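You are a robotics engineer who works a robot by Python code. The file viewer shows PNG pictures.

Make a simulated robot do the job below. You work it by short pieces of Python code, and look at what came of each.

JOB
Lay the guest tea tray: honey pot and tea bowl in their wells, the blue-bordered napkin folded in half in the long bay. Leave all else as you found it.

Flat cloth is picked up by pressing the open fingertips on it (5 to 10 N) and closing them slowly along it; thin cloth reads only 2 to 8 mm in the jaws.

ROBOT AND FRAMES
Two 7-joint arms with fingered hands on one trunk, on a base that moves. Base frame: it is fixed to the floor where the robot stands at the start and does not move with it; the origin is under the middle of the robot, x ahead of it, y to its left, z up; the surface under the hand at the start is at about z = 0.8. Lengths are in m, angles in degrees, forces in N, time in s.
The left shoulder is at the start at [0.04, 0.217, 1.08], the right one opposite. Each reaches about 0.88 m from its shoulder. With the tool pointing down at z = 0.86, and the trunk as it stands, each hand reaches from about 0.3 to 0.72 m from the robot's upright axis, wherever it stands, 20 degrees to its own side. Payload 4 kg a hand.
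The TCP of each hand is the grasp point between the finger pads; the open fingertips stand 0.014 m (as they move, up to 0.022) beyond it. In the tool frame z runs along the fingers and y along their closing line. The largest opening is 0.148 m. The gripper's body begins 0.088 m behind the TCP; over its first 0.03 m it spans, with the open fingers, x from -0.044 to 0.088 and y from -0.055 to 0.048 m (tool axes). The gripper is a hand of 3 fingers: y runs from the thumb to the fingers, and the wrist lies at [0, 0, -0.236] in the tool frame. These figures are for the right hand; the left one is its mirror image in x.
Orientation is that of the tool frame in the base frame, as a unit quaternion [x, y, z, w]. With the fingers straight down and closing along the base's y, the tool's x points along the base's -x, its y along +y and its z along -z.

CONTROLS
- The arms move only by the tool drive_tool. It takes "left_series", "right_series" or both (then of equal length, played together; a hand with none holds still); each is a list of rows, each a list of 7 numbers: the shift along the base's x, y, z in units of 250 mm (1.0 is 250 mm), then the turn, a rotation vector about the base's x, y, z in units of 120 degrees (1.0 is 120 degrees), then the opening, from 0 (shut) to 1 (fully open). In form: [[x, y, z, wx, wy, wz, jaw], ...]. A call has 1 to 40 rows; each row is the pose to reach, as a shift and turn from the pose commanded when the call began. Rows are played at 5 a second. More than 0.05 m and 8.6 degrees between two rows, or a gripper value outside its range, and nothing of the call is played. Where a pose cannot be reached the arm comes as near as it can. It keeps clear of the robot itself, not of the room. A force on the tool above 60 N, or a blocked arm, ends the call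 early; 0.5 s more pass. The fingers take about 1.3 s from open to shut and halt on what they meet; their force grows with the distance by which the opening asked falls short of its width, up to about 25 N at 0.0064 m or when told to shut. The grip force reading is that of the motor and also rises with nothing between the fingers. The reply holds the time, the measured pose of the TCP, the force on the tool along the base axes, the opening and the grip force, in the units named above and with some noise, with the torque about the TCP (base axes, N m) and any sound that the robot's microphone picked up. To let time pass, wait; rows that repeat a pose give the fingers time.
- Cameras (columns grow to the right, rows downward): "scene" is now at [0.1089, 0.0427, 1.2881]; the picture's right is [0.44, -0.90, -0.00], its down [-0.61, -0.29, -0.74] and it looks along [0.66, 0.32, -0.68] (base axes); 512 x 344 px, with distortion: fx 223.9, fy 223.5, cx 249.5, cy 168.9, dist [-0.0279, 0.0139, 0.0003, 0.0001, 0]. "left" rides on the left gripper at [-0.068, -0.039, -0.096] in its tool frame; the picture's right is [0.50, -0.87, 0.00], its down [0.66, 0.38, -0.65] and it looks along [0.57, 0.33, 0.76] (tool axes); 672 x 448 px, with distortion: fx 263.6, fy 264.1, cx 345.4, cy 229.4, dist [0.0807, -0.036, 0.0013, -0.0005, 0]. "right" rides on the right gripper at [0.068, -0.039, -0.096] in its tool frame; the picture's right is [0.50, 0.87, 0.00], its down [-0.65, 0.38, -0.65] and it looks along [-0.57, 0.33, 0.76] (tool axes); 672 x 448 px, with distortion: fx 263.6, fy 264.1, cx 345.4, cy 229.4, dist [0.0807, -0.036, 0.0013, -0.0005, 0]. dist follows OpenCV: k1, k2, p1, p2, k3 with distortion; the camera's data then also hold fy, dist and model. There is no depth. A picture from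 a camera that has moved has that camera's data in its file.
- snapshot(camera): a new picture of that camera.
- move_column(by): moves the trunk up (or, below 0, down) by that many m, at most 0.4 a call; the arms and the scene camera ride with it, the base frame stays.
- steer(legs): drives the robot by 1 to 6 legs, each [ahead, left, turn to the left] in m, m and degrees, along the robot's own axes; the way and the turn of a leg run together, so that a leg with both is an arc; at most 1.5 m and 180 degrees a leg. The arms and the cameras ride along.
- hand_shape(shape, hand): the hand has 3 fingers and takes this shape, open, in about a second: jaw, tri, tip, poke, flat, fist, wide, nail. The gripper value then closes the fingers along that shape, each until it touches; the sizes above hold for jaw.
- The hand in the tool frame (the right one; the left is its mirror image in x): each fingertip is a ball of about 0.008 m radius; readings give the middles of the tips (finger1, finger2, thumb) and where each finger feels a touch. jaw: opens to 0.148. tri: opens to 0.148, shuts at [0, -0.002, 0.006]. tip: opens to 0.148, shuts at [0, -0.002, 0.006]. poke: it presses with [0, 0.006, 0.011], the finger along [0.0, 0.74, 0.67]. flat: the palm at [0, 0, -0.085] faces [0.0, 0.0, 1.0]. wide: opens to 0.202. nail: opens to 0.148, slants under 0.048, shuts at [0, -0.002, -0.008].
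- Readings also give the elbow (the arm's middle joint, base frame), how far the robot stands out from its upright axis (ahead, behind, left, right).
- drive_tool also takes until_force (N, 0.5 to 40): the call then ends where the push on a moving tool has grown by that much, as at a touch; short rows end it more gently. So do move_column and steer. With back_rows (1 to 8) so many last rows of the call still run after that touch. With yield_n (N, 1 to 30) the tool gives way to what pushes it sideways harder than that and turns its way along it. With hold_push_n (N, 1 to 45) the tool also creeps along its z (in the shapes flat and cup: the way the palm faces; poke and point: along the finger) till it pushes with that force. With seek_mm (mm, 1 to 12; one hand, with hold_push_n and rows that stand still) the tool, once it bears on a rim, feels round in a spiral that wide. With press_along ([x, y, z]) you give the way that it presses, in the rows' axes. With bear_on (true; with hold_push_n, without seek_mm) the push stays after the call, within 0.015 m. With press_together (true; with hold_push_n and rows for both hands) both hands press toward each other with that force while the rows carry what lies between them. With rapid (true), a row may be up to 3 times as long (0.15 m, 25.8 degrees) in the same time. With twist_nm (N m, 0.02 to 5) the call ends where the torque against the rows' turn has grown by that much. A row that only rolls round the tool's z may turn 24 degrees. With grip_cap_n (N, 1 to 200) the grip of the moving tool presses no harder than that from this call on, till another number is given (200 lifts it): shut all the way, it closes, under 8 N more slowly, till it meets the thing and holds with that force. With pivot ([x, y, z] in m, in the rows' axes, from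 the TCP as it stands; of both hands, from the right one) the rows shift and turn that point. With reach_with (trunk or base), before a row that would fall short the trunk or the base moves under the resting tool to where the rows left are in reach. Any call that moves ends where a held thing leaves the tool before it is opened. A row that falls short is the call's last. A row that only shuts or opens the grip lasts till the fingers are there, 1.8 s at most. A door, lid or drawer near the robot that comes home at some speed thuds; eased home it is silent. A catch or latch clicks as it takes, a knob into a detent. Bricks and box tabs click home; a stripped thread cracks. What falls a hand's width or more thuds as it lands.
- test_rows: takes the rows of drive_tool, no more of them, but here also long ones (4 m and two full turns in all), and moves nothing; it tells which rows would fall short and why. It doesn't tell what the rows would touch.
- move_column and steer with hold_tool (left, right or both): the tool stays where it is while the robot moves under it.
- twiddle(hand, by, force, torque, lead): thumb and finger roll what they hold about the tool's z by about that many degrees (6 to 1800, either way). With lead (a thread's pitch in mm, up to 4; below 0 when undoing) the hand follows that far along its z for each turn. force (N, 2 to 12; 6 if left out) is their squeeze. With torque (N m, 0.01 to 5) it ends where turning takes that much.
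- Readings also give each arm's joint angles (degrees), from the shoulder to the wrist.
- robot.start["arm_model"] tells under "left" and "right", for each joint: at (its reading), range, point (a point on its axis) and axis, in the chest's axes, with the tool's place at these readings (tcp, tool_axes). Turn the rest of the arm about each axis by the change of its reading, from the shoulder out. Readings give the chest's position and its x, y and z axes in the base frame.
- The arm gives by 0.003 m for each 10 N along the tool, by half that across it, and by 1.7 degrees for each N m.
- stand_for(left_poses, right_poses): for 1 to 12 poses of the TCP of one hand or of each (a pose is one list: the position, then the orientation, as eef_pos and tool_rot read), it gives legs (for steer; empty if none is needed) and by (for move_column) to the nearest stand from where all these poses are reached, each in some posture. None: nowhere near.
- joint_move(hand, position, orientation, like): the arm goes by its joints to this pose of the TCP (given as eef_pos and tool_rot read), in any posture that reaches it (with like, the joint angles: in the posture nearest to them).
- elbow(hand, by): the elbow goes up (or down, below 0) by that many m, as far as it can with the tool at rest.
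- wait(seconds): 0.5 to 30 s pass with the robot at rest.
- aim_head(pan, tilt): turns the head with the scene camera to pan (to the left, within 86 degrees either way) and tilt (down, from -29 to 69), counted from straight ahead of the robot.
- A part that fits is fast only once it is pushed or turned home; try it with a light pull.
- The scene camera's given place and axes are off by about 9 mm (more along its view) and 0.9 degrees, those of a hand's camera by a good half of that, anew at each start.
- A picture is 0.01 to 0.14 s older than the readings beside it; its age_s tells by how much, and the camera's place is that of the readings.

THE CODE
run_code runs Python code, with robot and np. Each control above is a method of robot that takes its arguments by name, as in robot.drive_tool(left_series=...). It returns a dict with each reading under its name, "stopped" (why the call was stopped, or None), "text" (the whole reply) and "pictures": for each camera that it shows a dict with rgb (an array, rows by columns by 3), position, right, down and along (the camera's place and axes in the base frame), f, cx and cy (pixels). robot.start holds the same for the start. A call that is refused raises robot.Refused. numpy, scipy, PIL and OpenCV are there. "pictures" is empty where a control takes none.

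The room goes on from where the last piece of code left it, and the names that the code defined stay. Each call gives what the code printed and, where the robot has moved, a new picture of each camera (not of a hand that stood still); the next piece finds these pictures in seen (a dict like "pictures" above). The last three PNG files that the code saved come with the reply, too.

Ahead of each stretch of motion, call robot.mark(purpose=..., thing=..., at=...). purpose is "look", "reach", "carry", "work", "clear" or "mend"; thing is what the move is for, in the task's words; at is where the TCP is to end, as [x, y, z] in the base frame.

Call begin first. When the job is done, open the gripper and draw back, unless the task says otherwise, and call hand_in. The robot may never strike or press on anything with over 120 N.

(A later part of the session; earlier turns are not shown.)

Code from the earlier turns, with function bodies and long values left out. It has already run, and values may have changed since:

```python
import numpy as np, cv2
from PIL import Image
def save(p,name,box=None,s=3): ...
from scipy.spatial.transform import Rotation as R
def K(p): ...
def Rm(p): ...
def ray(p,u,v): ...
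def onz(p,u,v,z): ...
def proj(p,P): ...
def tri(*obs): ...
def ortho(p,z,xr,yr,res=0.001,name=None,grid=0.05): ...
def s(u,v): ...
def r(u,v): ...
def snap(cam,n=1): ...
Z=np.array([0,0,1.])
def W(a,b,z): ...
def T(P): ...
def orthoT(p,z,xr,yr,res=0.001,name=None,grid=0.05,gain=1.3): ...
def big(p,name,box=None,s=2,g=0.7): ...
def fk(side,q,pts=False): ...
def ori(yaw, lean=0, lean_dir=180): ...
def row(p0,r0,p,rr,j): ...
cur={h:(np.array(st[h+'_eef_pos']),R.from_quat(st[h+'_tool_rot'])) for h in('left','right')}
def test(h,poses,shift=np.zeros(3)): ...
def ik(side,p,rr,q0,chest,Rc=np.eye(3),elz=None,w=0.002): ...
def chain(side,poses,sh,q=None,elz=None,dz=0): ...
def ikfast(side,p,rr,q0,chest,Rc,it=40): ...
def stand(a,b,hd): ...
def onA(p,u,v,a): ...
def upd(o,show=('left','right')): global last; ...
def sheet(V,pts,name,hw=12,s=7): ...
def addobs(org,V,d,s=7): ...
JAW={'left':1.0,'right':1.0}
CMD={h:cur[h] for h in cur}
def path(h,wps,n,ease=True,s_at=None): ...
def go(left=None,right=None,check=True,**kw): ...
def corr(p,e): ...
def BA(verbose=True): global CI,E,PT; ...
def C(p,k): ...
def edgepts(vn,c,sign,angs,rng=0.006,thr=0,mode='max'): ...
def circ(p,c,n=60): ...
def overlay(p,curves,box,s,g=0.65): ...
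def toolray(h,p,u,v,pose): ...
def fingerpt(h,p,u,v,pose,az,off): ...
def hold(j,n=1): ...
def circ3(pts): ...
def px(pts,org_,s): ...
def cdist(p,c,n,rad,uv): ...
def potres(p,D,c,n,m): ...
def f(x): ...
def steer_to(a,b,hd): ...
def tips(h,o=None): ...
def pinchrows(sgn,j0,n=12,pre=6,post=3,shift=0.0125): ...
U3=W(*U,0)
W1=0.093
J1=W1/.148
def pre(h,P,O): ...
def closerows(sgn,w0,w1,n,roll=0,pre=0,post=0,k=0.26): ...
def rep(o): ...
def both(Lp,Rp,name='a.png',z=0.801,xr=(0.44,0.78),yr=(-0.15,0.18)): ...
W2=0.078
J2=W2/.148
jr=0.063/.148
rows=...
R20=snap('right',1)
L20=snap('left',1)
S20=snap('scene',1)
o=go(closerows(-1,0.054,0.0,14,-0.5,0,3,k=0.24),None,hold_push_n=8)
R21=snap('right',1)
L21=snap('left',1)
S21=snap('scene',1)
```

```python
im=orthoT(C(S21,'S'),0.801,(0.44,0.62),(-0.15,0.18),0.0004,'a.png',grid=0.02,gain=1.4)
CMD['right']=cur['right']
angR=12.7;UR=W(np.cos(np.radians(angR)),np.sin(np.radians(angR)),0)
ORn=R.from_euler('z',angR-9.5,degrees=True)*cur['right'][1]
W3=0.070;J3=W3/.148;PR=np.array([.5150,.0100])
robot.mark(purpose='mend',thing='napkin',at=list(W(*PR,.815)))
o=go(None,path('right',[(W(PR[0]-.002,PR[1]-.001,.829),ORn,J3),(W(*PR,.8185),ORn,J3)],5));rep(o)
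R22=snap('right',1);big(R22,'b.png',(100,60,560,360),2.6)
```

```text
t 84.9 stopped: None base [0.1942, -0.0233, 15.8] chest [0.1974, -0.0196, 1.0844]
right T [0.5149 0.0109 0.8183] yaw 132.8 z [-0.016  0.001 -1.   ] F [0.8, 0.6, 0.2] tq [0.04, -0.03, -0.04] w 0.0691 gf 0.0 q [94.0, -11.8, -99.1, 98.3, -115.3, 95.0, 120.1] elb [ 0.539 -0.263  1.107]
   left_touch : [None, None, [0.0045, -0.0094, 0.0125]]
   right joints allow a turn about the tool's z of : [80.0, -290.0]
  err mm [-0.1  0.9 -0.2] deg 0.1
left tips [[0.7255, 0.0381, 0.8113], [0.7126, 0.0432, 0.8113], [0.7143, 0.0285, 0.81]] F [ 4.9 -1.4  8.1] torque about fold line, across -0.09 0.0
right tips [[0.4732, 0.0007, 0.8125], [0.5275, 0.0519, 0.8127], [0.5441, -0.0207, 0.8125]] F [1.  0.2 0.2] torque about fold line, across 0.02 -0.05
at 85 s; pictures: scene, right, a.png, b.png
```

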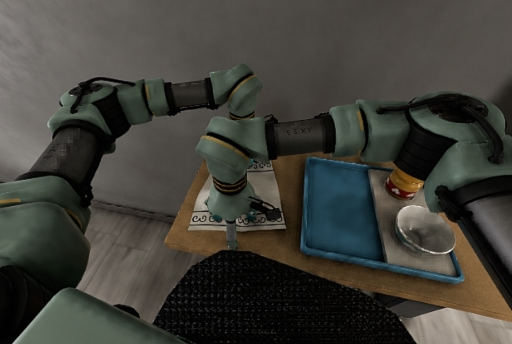

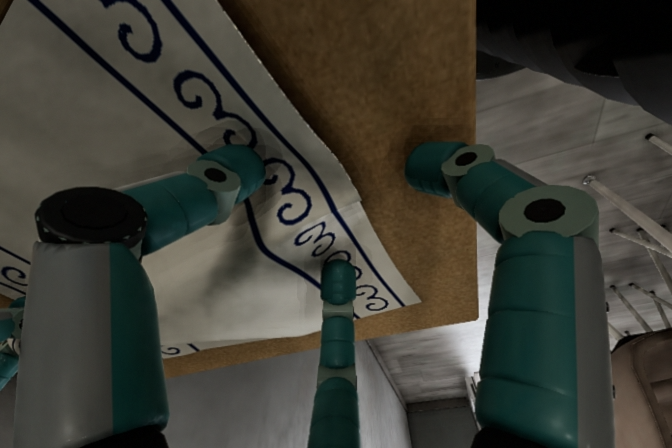

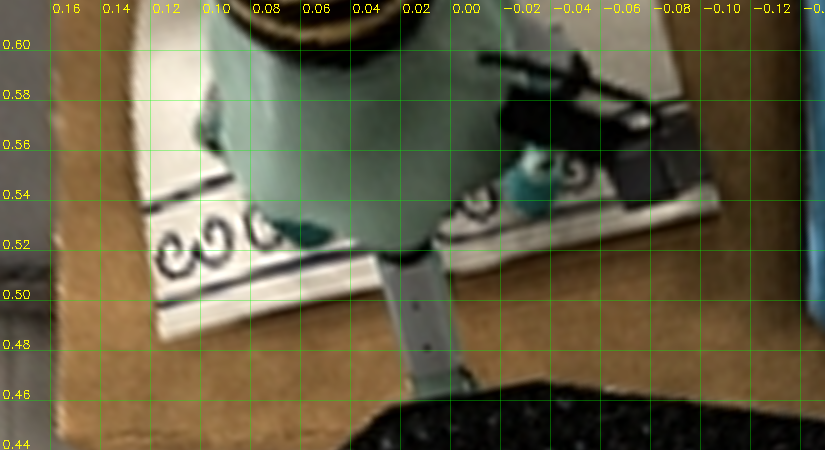

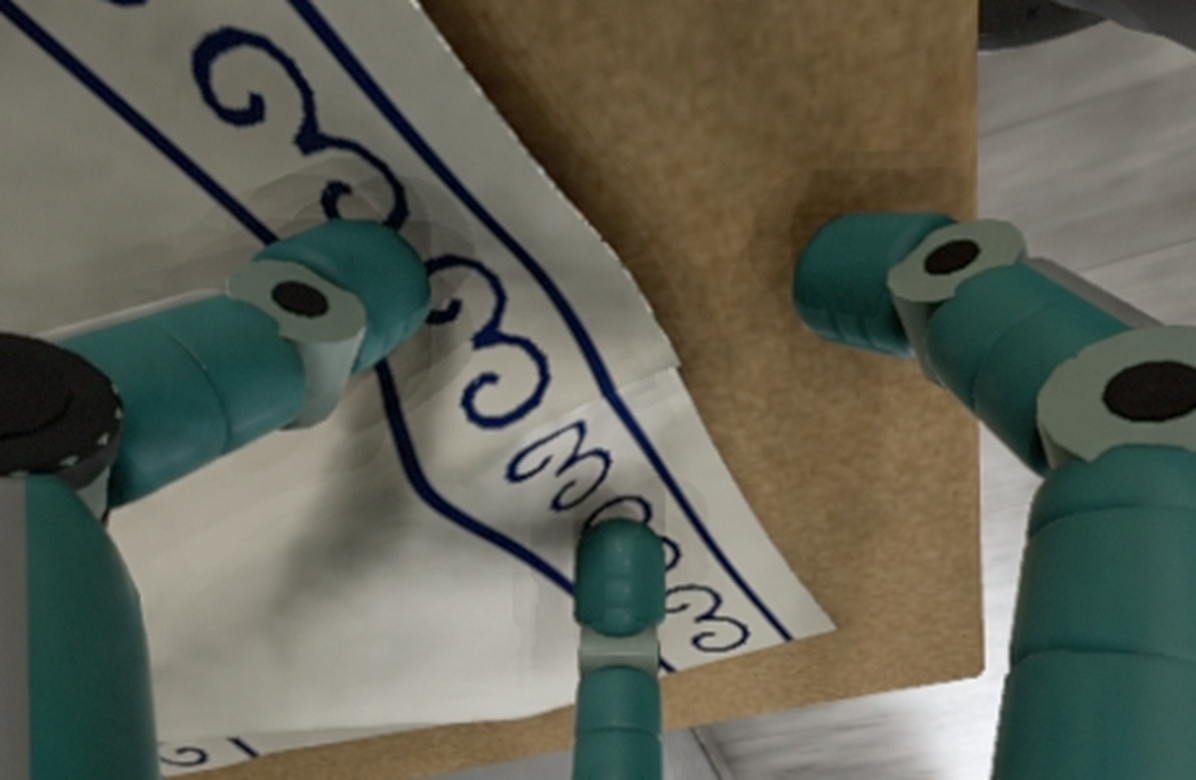

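```python
VR=np.cross(Z,UR);d0=-0.003*VR
rows=[[*map(float,d0[:2]/.25),0,0,0,0,J3] for _ in range(5)]
n=16
for i in range(1,n+1):
    w=W3*(1-i/n);d=(d0+0.24*(W3-w)*UR)/.25;rows.append([float(d[0]),float(d[1]),0,0,0,0,float(w/.148)])
rows+=[list(rows[-1]) for _ in range(3)]
robot.mark(purpose='work',thing='napkin',at=list(cur['right'][0]+0.017*UR))
o=go(None,rows,hold_push_n=8);rep(o);print(o['right_fingertips'])
R23=snap('right',1);L23=snap('left',1);S23=snap('scene',1)
big(R23,'a.png',(130,100,510,380),3.2);both(L23,R23,'b.png');big(L23,'c.png',(330,150,672,448),3.2)
```

```text
t 90.1 stopped: None base [0.1942, -0.0233, 15.8] chest [0.1959, -0.0221, 1.0847]
right T [0.5296 0.0124 0.8124] yaw 133.3 z [-0.02   0.001 -1.   ] F [-3.3, -3.3, 8.9] tq [-0.12, 0.03, 0.01] w 0.0085 gf 24.7 q [93.5, -11.8, -100.0, 94.7, -114.7, 94.3, 116.4] elb [ 0.541 -0.263  1.104]
   left_mean force : [2.75, 0.49, 7.86]
   left_touch : [None, None, [0.0047, -0.0093, 0.0118]]
   right_mean force : [-4.33, -3.67, 10.46]
   right joints allow a turn about the tool's z of : [80.0, -290.0]
  err mm [0. 0. 0.] deg 0.0
left tips [[0.7243, 0.0379, 0.8116], [0.7115, 0.0431, 0.8116], [0.7131, 0.0283, 0.8103]] F [2.2 0.8 8.2] torque about fold line, across -0.06 0.02
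right tips [[0.5282, 0.0049, 0.8083], [0.5338, 0.0124, 0.8085], [0.538, 0.0038, 0.8094]] F [-4.3 -1.7  8.9] torque about fold line, across -0.08 0.09
[[0.0061, -0.0045, 0.0041], [-0.0031, -0.0029, 0.0038], [-0.0002, -0.012, 0.0028]]
at 90 s; pictures: scene, right, a.png, b.png, c.png
```

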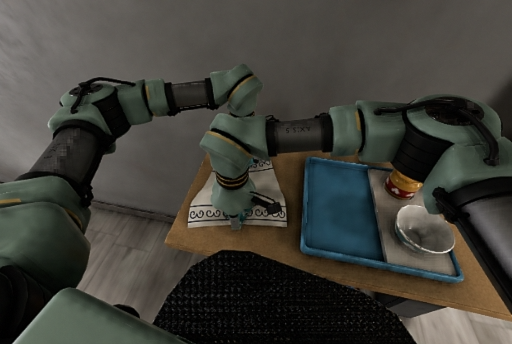

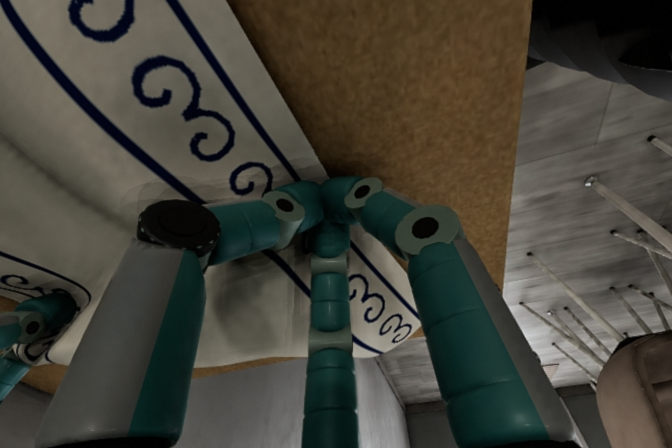

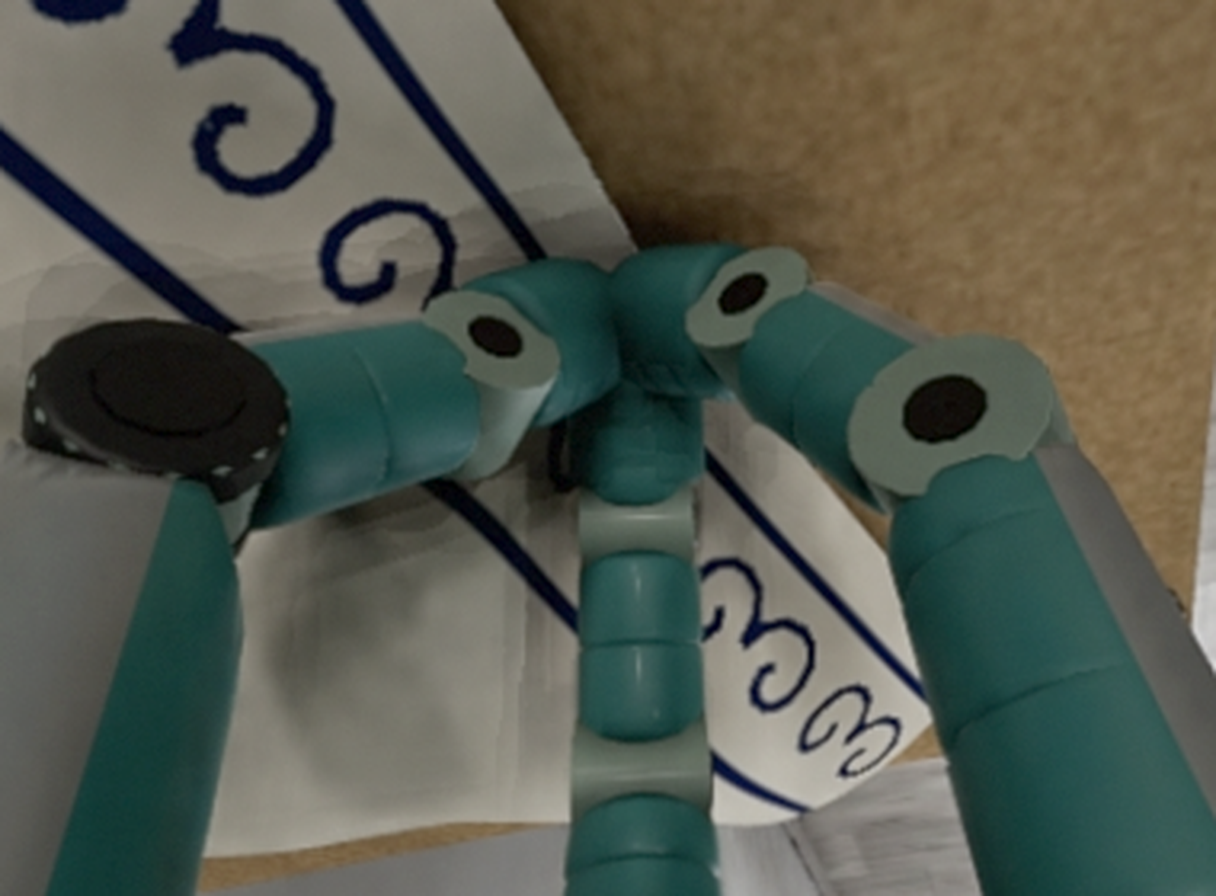

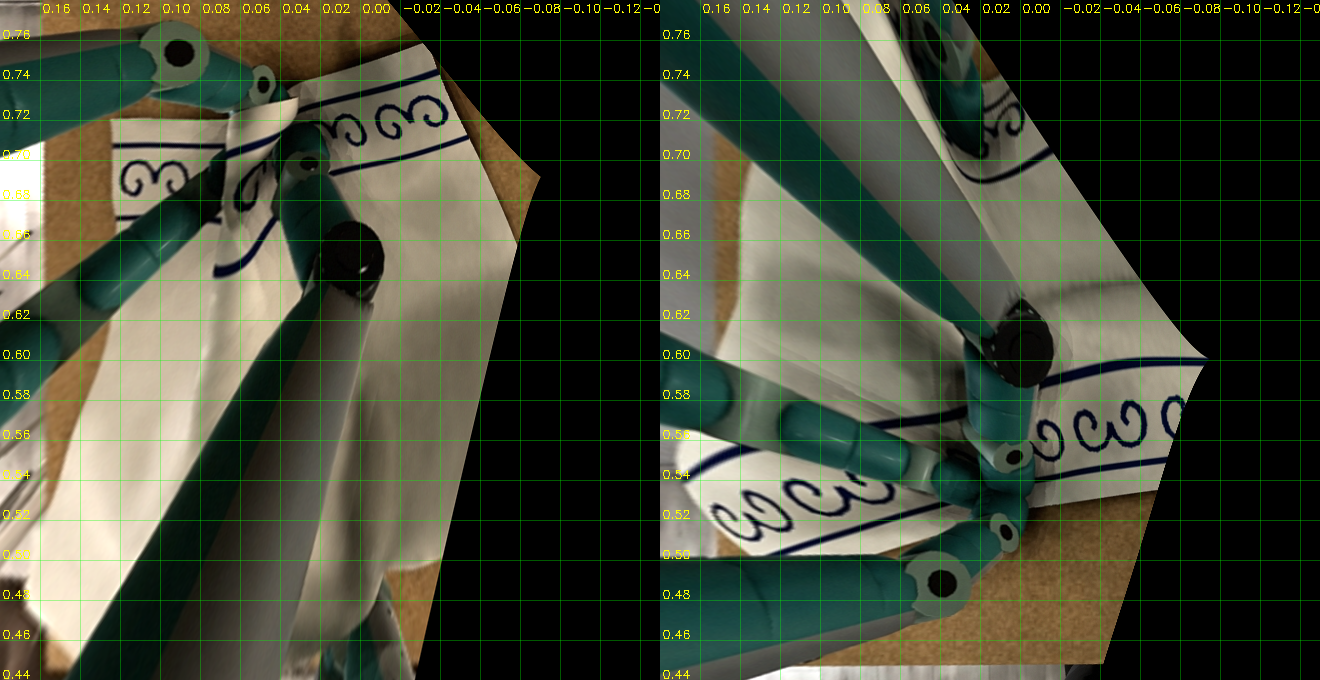

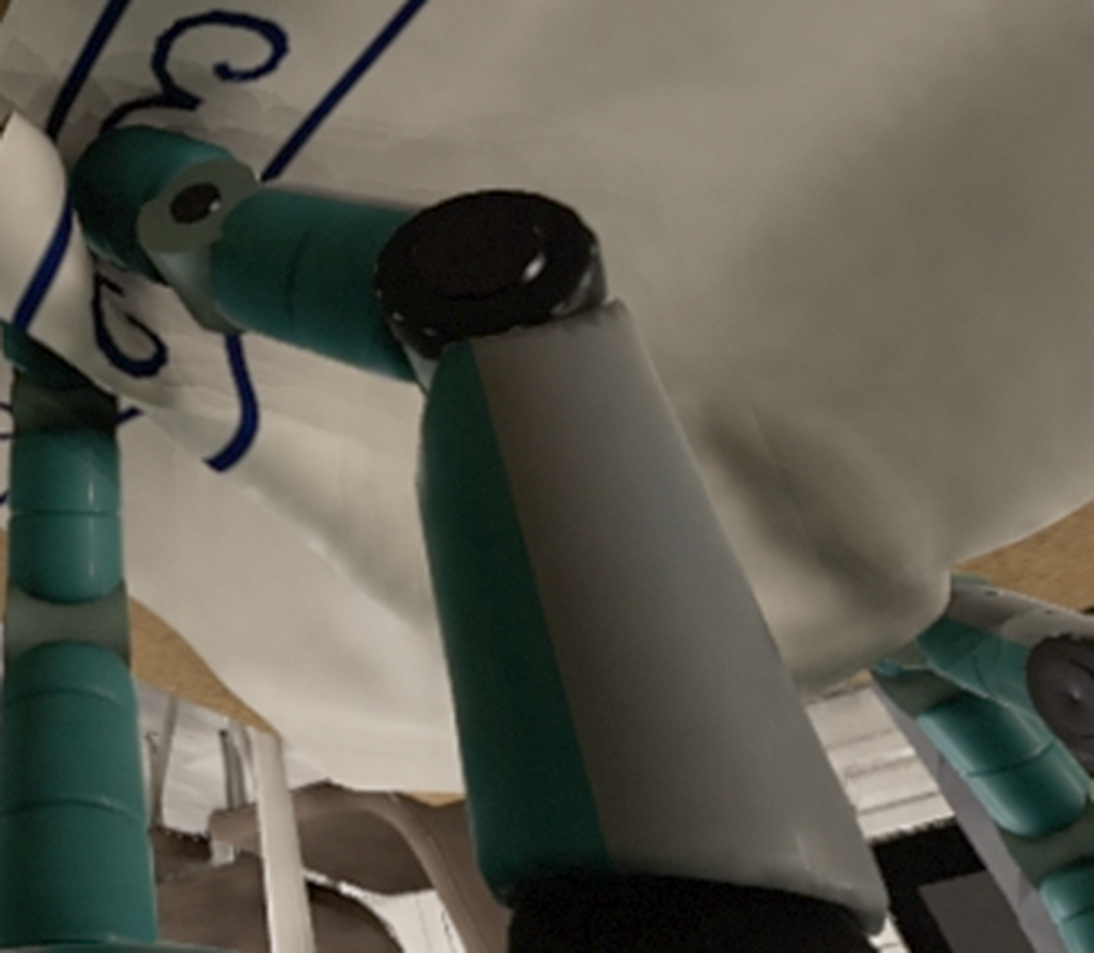

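```python
robot.mark(purpose='mend',thing='napkin',at=list(cur['right'][0]-0.025*UR+[0,0,.024]))
CMD['right']=(cur['right'][0]+[0,0,-.0027],cur['right'][1])
rows=[]
for du,dz,j in[(-.002,.0008,0),(-.006,.001,0),(-.011,.001,0),(-.015,.001,0),(-.018,.001,0),(-.018,.006,0),(-.019,.016,0),(-.022,.025,.25),(-.025,.028,.5),(-.026,.028,J1)]:
    d=(du*UR+dz*Z)/.25;rows.append([*map(float,d),0,0,0,float(j)])
o=go(None,rows);rep(o)
R24=snap('right',1);L24=snap('left',1);S24=snap('scene',1)
both(L24,R24,'a.png');big(R24,'b.png',None,2);orthoT(C(S24,'S'),0.801,(0.44,0.62),(-0.15,0.18),0.0004,'c.png',grid=0.02,gain=1.4);
```

```text
t 92.7 stopped: None base [0.1942, -0.0233, 15.8] chest [0.1971, -0.0201, 1.0843]
right T [0.5065 0.0066 0.838 ] yaw 133.2 z [-0.019  0.003 -1.   ] F [0.1, 0.5, 0.4] tq [0.01, 0.01, -0.01] w 0.0834 gf 0.0 q [96.0, -11.0, -97.3, 100.8, -114.1, 96.2, 120.8] elb [ 0.54  -0.273  1.12 ]
   left_touch : [None, None, [0.0049, -0.0096, 0.0123]]
   right joints allow a turn about the tool's z of : [80.0, -290.0]
  err mm [ 2.2 -0.1  0.3] deg 0.19
left tips [[0.7243, 0.0379, 0.8115], [0.7115, 0.0431, 0.8115], [0.7131, 0.0283, 0.8102]] F [ 1.1 -0.7  8.4] torque about fold line, across -0.07 0.04
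right tips [[0.4599, -0.0046, 0.8314], [0.5204, 0.0524, 0.8313], [0.5407, -0.0298, 0.8302]] F [0.3 0.4 0.4] torque about fold line, across 0.01 0.0
at 93 s; pictures: scene, right, a.png, b.png, c.png
```

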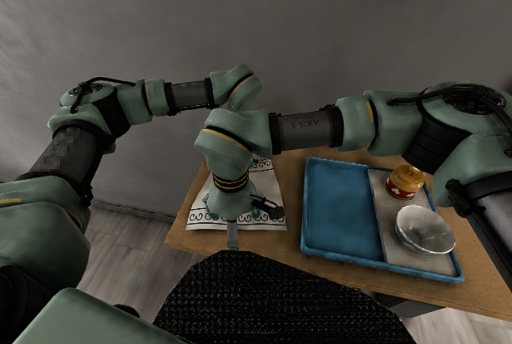

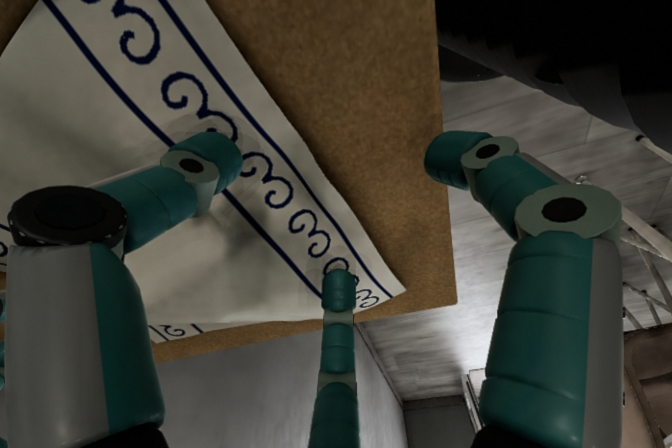

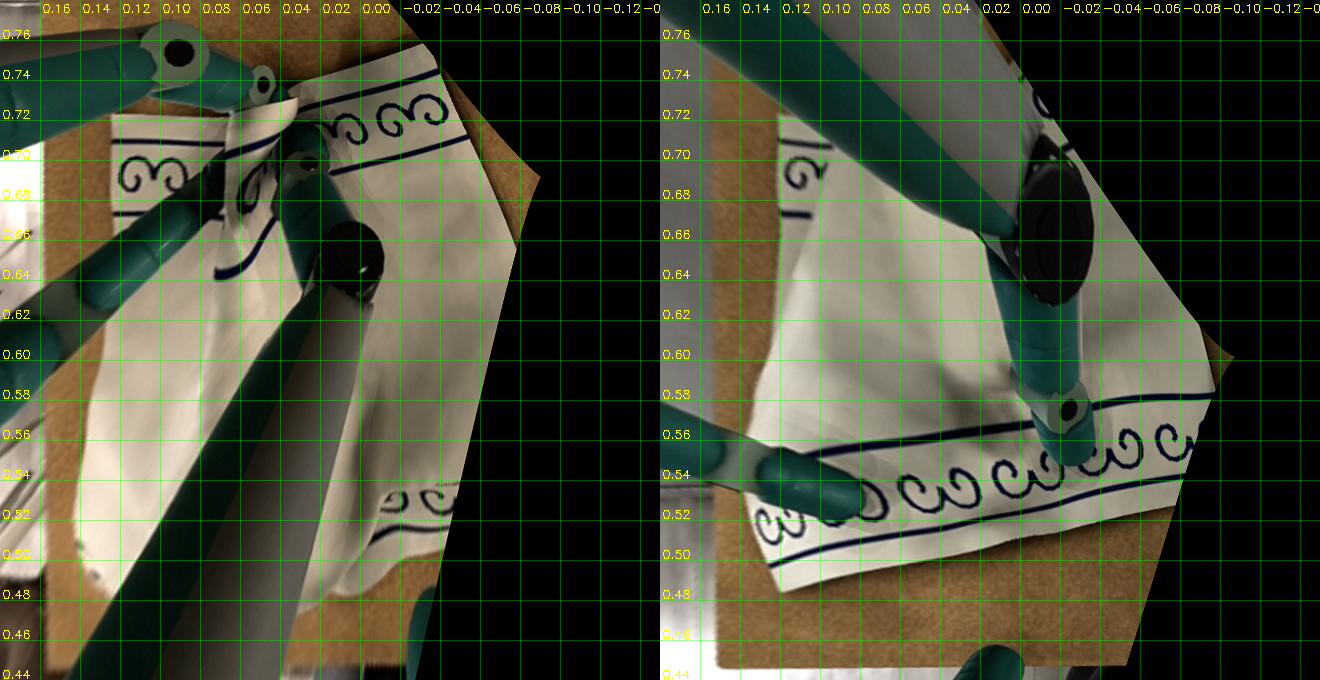

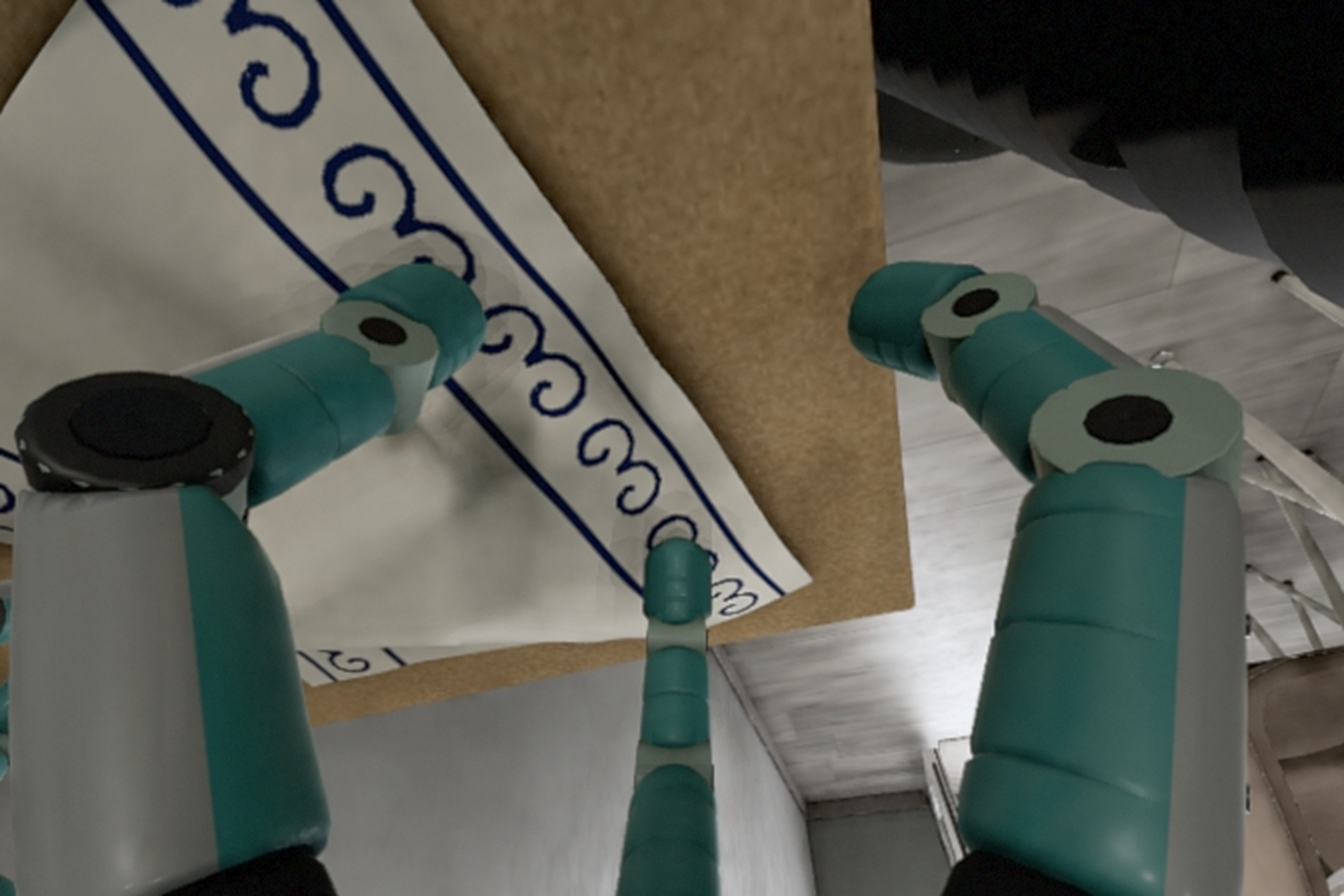

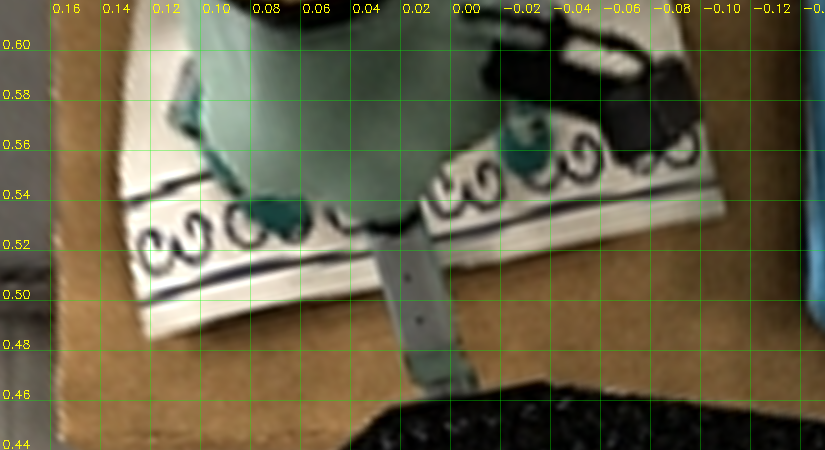

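```python
CMD['left']=(cur['left'][0]+[0,0,-.0025],cur['left'][1]);JAW['left']=0
robot.mark(purpose='work',thing='napkin',at=list(cur['left'][0]+[0,0,.04]))
rows=[[0,0,dz/.25,0,0,0,0] for dz in(.003,.008,.015,.023,.031,.037,.041)]
o=go(rows,None);rep(o);print(o['right_width'],o['left_fingertips'])
R25=snap('right',1);L25=snap('left',1);S25=snap('scene',1)
both(L25,R25,'a.png');big(R25,'b.png',None,2);big(L25,'c.png',None,2)
```

```text
t 94.7 stopped: None base [0.1942, -0.0233, 15.8] chest [0.1969, -0.02, 1.0853]
left T [0.7139 0.0381 0.8473] yaw 69.7 z [ 0.017  0.006 -1.   ] F [-0.3, 0.3, 0.5] tq [0.0, -0.01, 0.02] w 0.0154 gf 24.7 q [86.8, 39.5, -84.8, 97.6, -131.0, 114.2, -82.2] elb [0.562 0.279 1.069]
   left joints allow a turn about the tool's z of : [100.0, -270.0]
  err mm [-1.9  1.4 -3.8] deg 0.36
left tips [[0.722, 0.0381, 0.8444], [0.7098, 0.0434, 0.8456], [0.7102, 0.029, 0.8436]] F [-0.2  0.4  0.5] torque about fold line, across -0.01 -0.01
right tips [[0.4537, -0.006, 0.833], [0.5228, 0.058, 0.8313], [0.5434, -0.0326, 0.8313]] F [-1.4  0.1 -0.6] torque about fold line, across 0.01 -0.02
0.0932 [[-0.0075, 0.0027, 0.003], [0.0057, 0.0035, 0.0017], [0.0004, -0.0099, 0.0036]]
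at 95 s; pictures: scene, left, a.png, b.png, c.png
```

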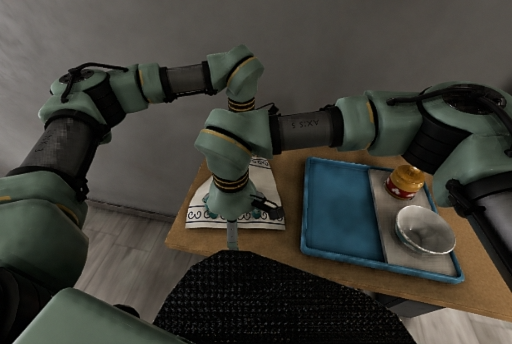

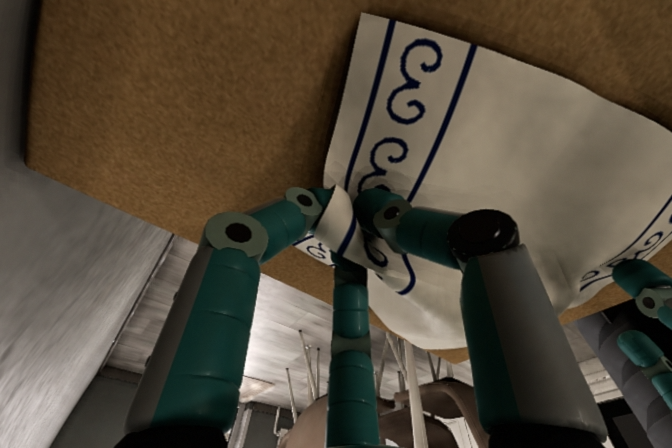

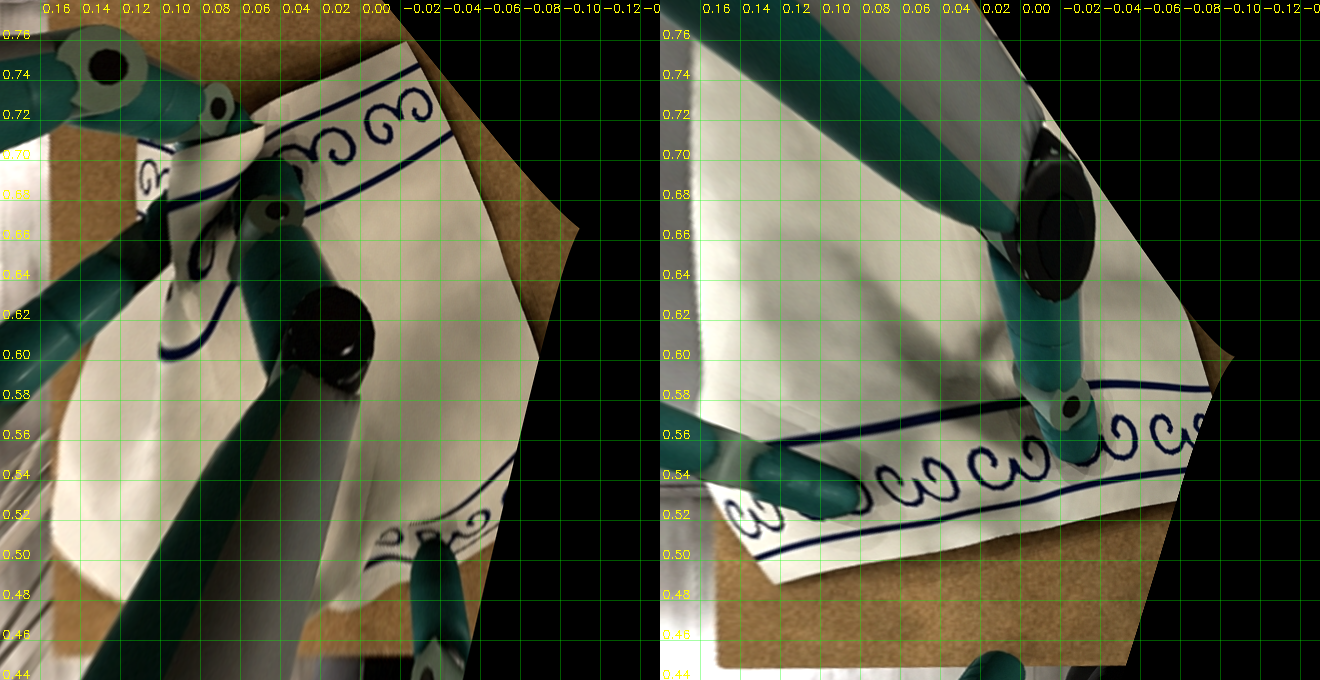

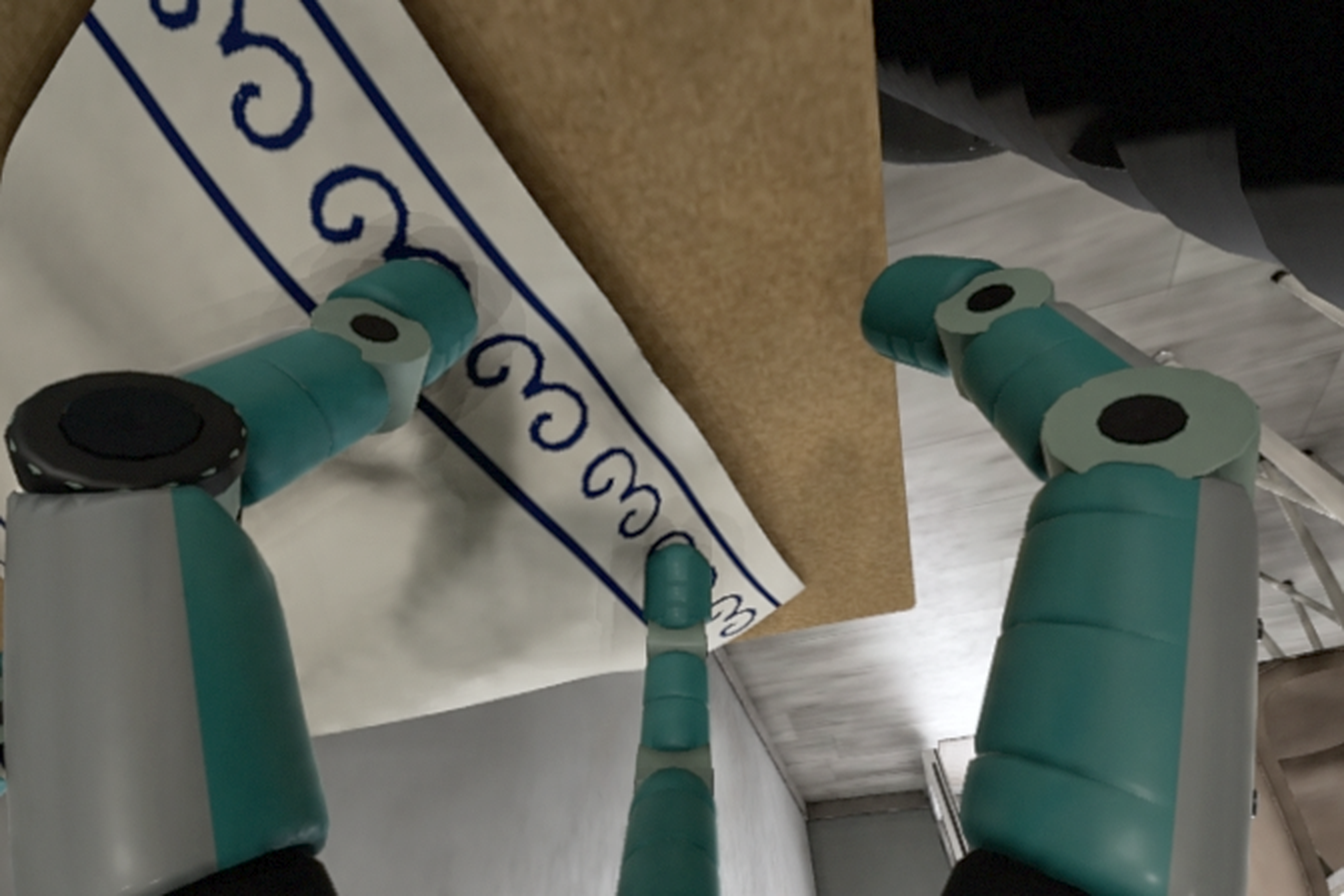

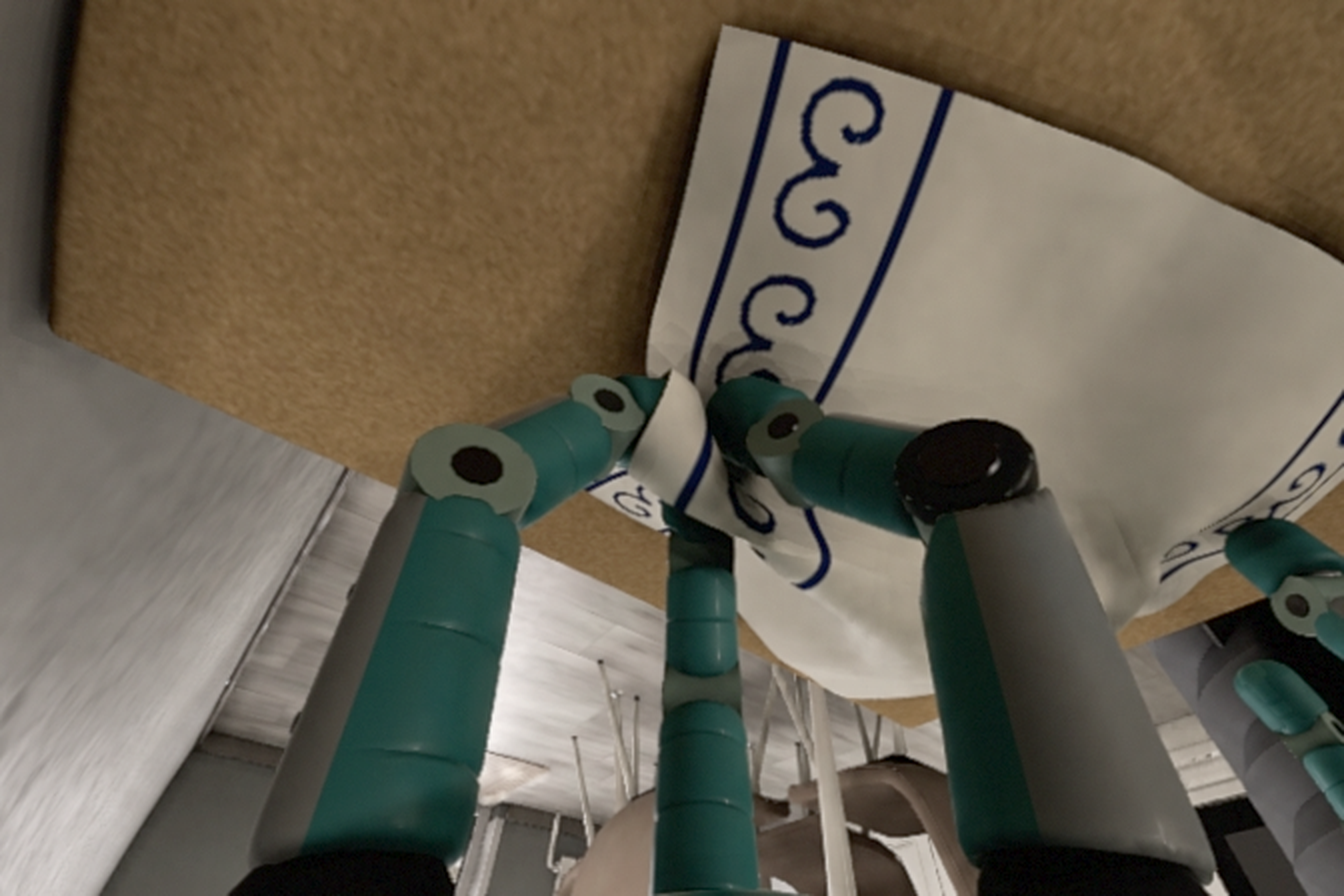

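```python
for h in cur: CMD[h]=cur[h]
JAW['right']=J1
tL=T(cur['left'][0]);ORn=R.from_rotvec(np.cross(Z,UR)*np.radians(0.9))*cur['right'][1]
PR=np.array([.5060,.0052])
robot.mark(purpose='mend',thing='napkin',at=list(W(*PR,.815)))
rl=path('left',[(W(tL[0]+.001,tL[1],.8205),None,0)],5);rl+=[rl[-1]]*2
rr_=path('right',[(W(*PR,.834),ORn,J1),(W(*PR,.8185),ORn,J1)],7,s_at=[.5,1])
o=go(rl,rr_)
o=go(None,hold(J1,7),hold_push_n=10,bear_on=True)
U3=UR;rep(o)
R26=snap('right',1);L26=snap('left',1)
both(L26,R26,'a.png');big(R26,'b.png',None,2)
```

```text
t 96.6 stopped: None base [0.1942, -0.0233, 15.8] chest [0.1969, -0.02, 1.0853]
left T [0.7138 0.0375 0.8228] yaw 69.7 z [ 0.017  0.006 -1.   ] F [-0.5, 0.3, 1.5] tq [0.01, -0.01, -0.01] w 0.0154 gf 24.8 q [83.9, 39.3, -85.2, 97.3, -132.0, 111.4, -81.0] elb [0.565 0.275 1.056]
right T [0.507  0.0048 0.819 ] yaw 133.2 z [-0.027  0.002 -1.   ] F [-0.8, -0.4, -0.3] tq [0.02, -0.01, 0.03] w 0.0932 gf 0.1 q [94.1, -11.0, -99.0, 100.4, -115.2, 95.0, 121.0] elb [ 0.539 -0.274  1.109]
   left joints allow a turn about the tool's z of : [100.0, -270.0]
   right joints allow a turn about the tool's z of : [80.0, -290.0]
  err mm [-1.2 -0.7  2.3] deg 0.0
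  err mm [ 1.  -0.4  0.5] deg 0.58
t 98.1 stopped: None base [0.1942, -0.0233, 15.8] chest [0.1967, -0.02, 1.0856]
right T [0.506  0.0061 0.8164] yaw 133.0 z [-0.02   0.001 -1.   ] F [-0.4, -0.7, 9.9] tq [0.1, -0.2, -0.02] w 0.0929 gf 0.1 q [93.6, -11.2, -99.4, 100.3, -115.7, 94.7, 121.3] elb [ 0.54  -0.271  1.102]
   left_mean force : [-0.01, -0.17, 0.08]
   right_mean force : [-0.38, -0.25, 7.63]
   right_still pressing with : 10
   right joints allow a turn about the tool's z of : [80.0, -290.0]
  err mm [0. 0. 0.] deg 0.0
left tips [[0.7214, 0.0374, 0.82], [0.7093, 0.0427, 0.8212], [0.7097, 0.0283, 0.8192]] F [ 1.6 -0.7  0.2] torque about fold line, across 0.01 0.0
right tips [[0.4529, -0.0063, 0.8116], [0.522, 0.0582, 0.8112], [0.5426, -0.0331, 0.8099]] F [-0.6 -0.5  9.9] torque about fold line, across -0.04 -0.22
at 98 s; pictures: scene, right, left, a.png, b.png
```

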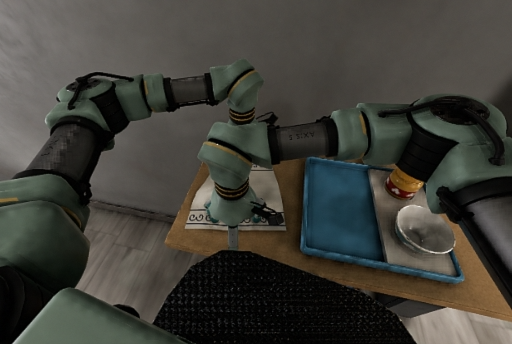

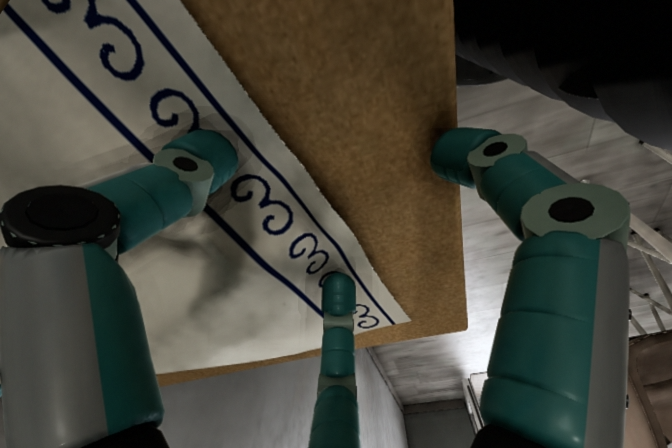

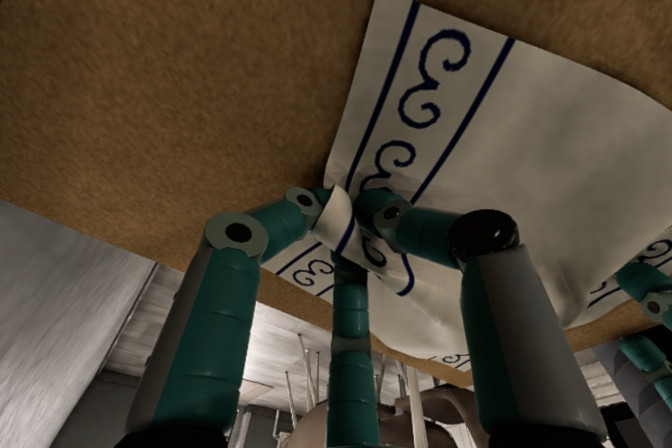

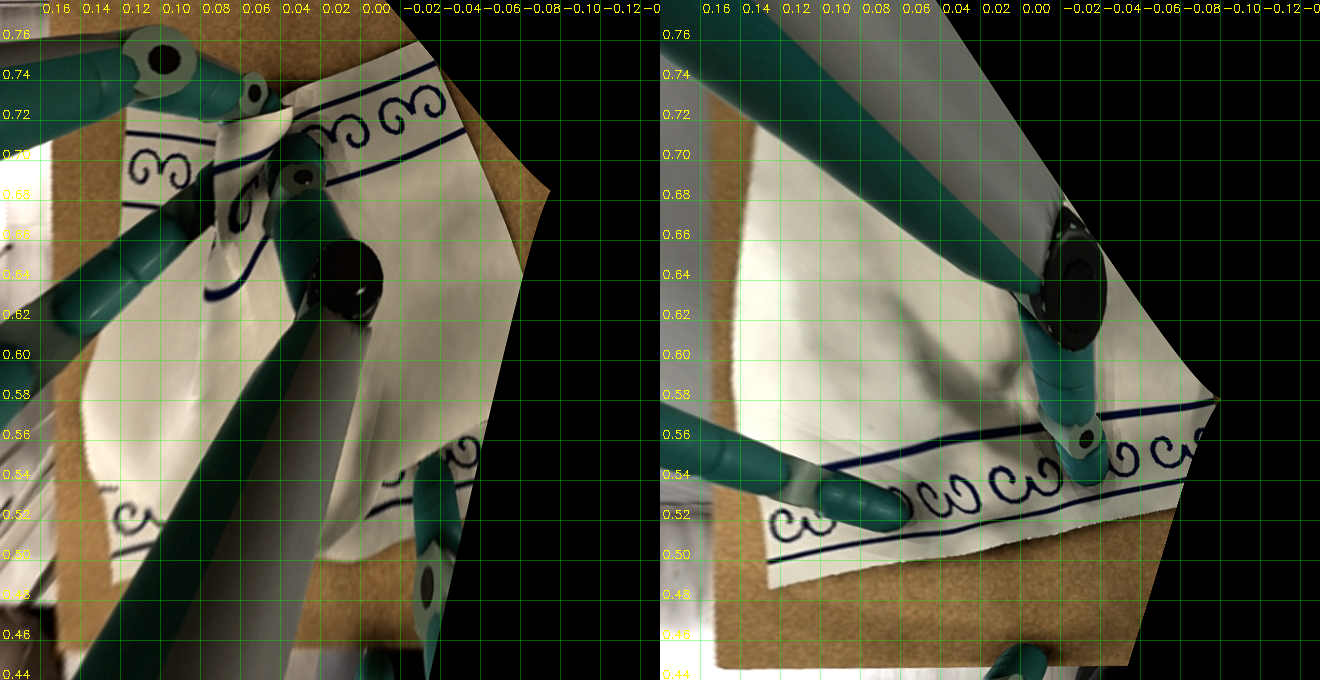

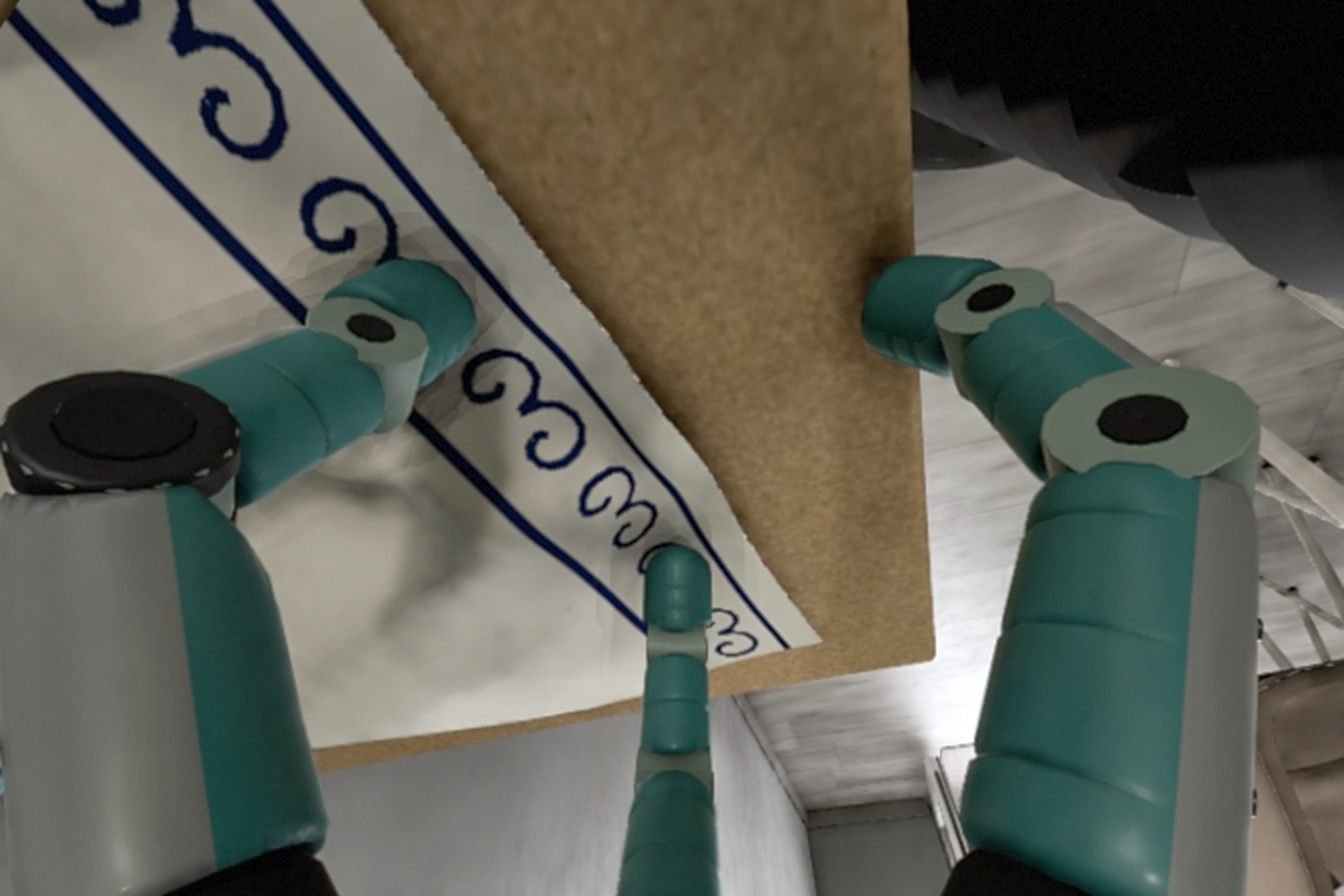

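```python
robot.mark(purpose='work',thing='napkin',at=list(cur['right'][0]+0.012*UR))
o=go(None,closerows(+1,W1,0.064,8,0,0,0,k=0.10),hold_push_n=10,bear_on=True);rep(o);print(o['right_fingertips'])
R27=seen['right'] if False else snap('right',1)
big(R27,'a.png',None,2)
```

```text
t 102.4 stopped: None base [0.1943, -0.0233, 15.8] chest [0.1972, -0.02, 1.0856]
right T [0.5085 0.007  0.813 ] yaw 133.2 z [-0.033  0.    -0.999] F [0.4, -0.5, 5.4] tq [-0.05, -0.08, 0.01] w 0.0773 gf 4.7 q [93.3, -11.2, -99.6, 99.5, -115.4, 94.6, 120.4] elb [ 0.541 -0.269  1.1  ]
   right_still pressing with : 10
   right joints allow a turn about the tool's z of : [80.0, -290.0]
  err mm [0. 0. 0.] deg 0.0
left tips [[0.722, 0.0364, 0.8197], [0.7099, 0.0418, 0.8209], [0.7102, 0.0274, 0.8189]] F [-0.2 -0.   0. ] torque about fold line, across 0.02 -0.02
right tips [[0.4891, 0.0022, 0.8103], [0.5127, 0.0226, 0.811], [0.5223, -0.0084, 0.8097]] F [ 0.2 -0.6  5.4] torque about fold line, across -0.09 -0.03
[[0.0174, 0.0097, 0.0033], [-0.0138, 0.0085, 0.0019], [0.0004, -0.0208, 0.0028]]
at 103 s; pictures: scene, right, a.png
```

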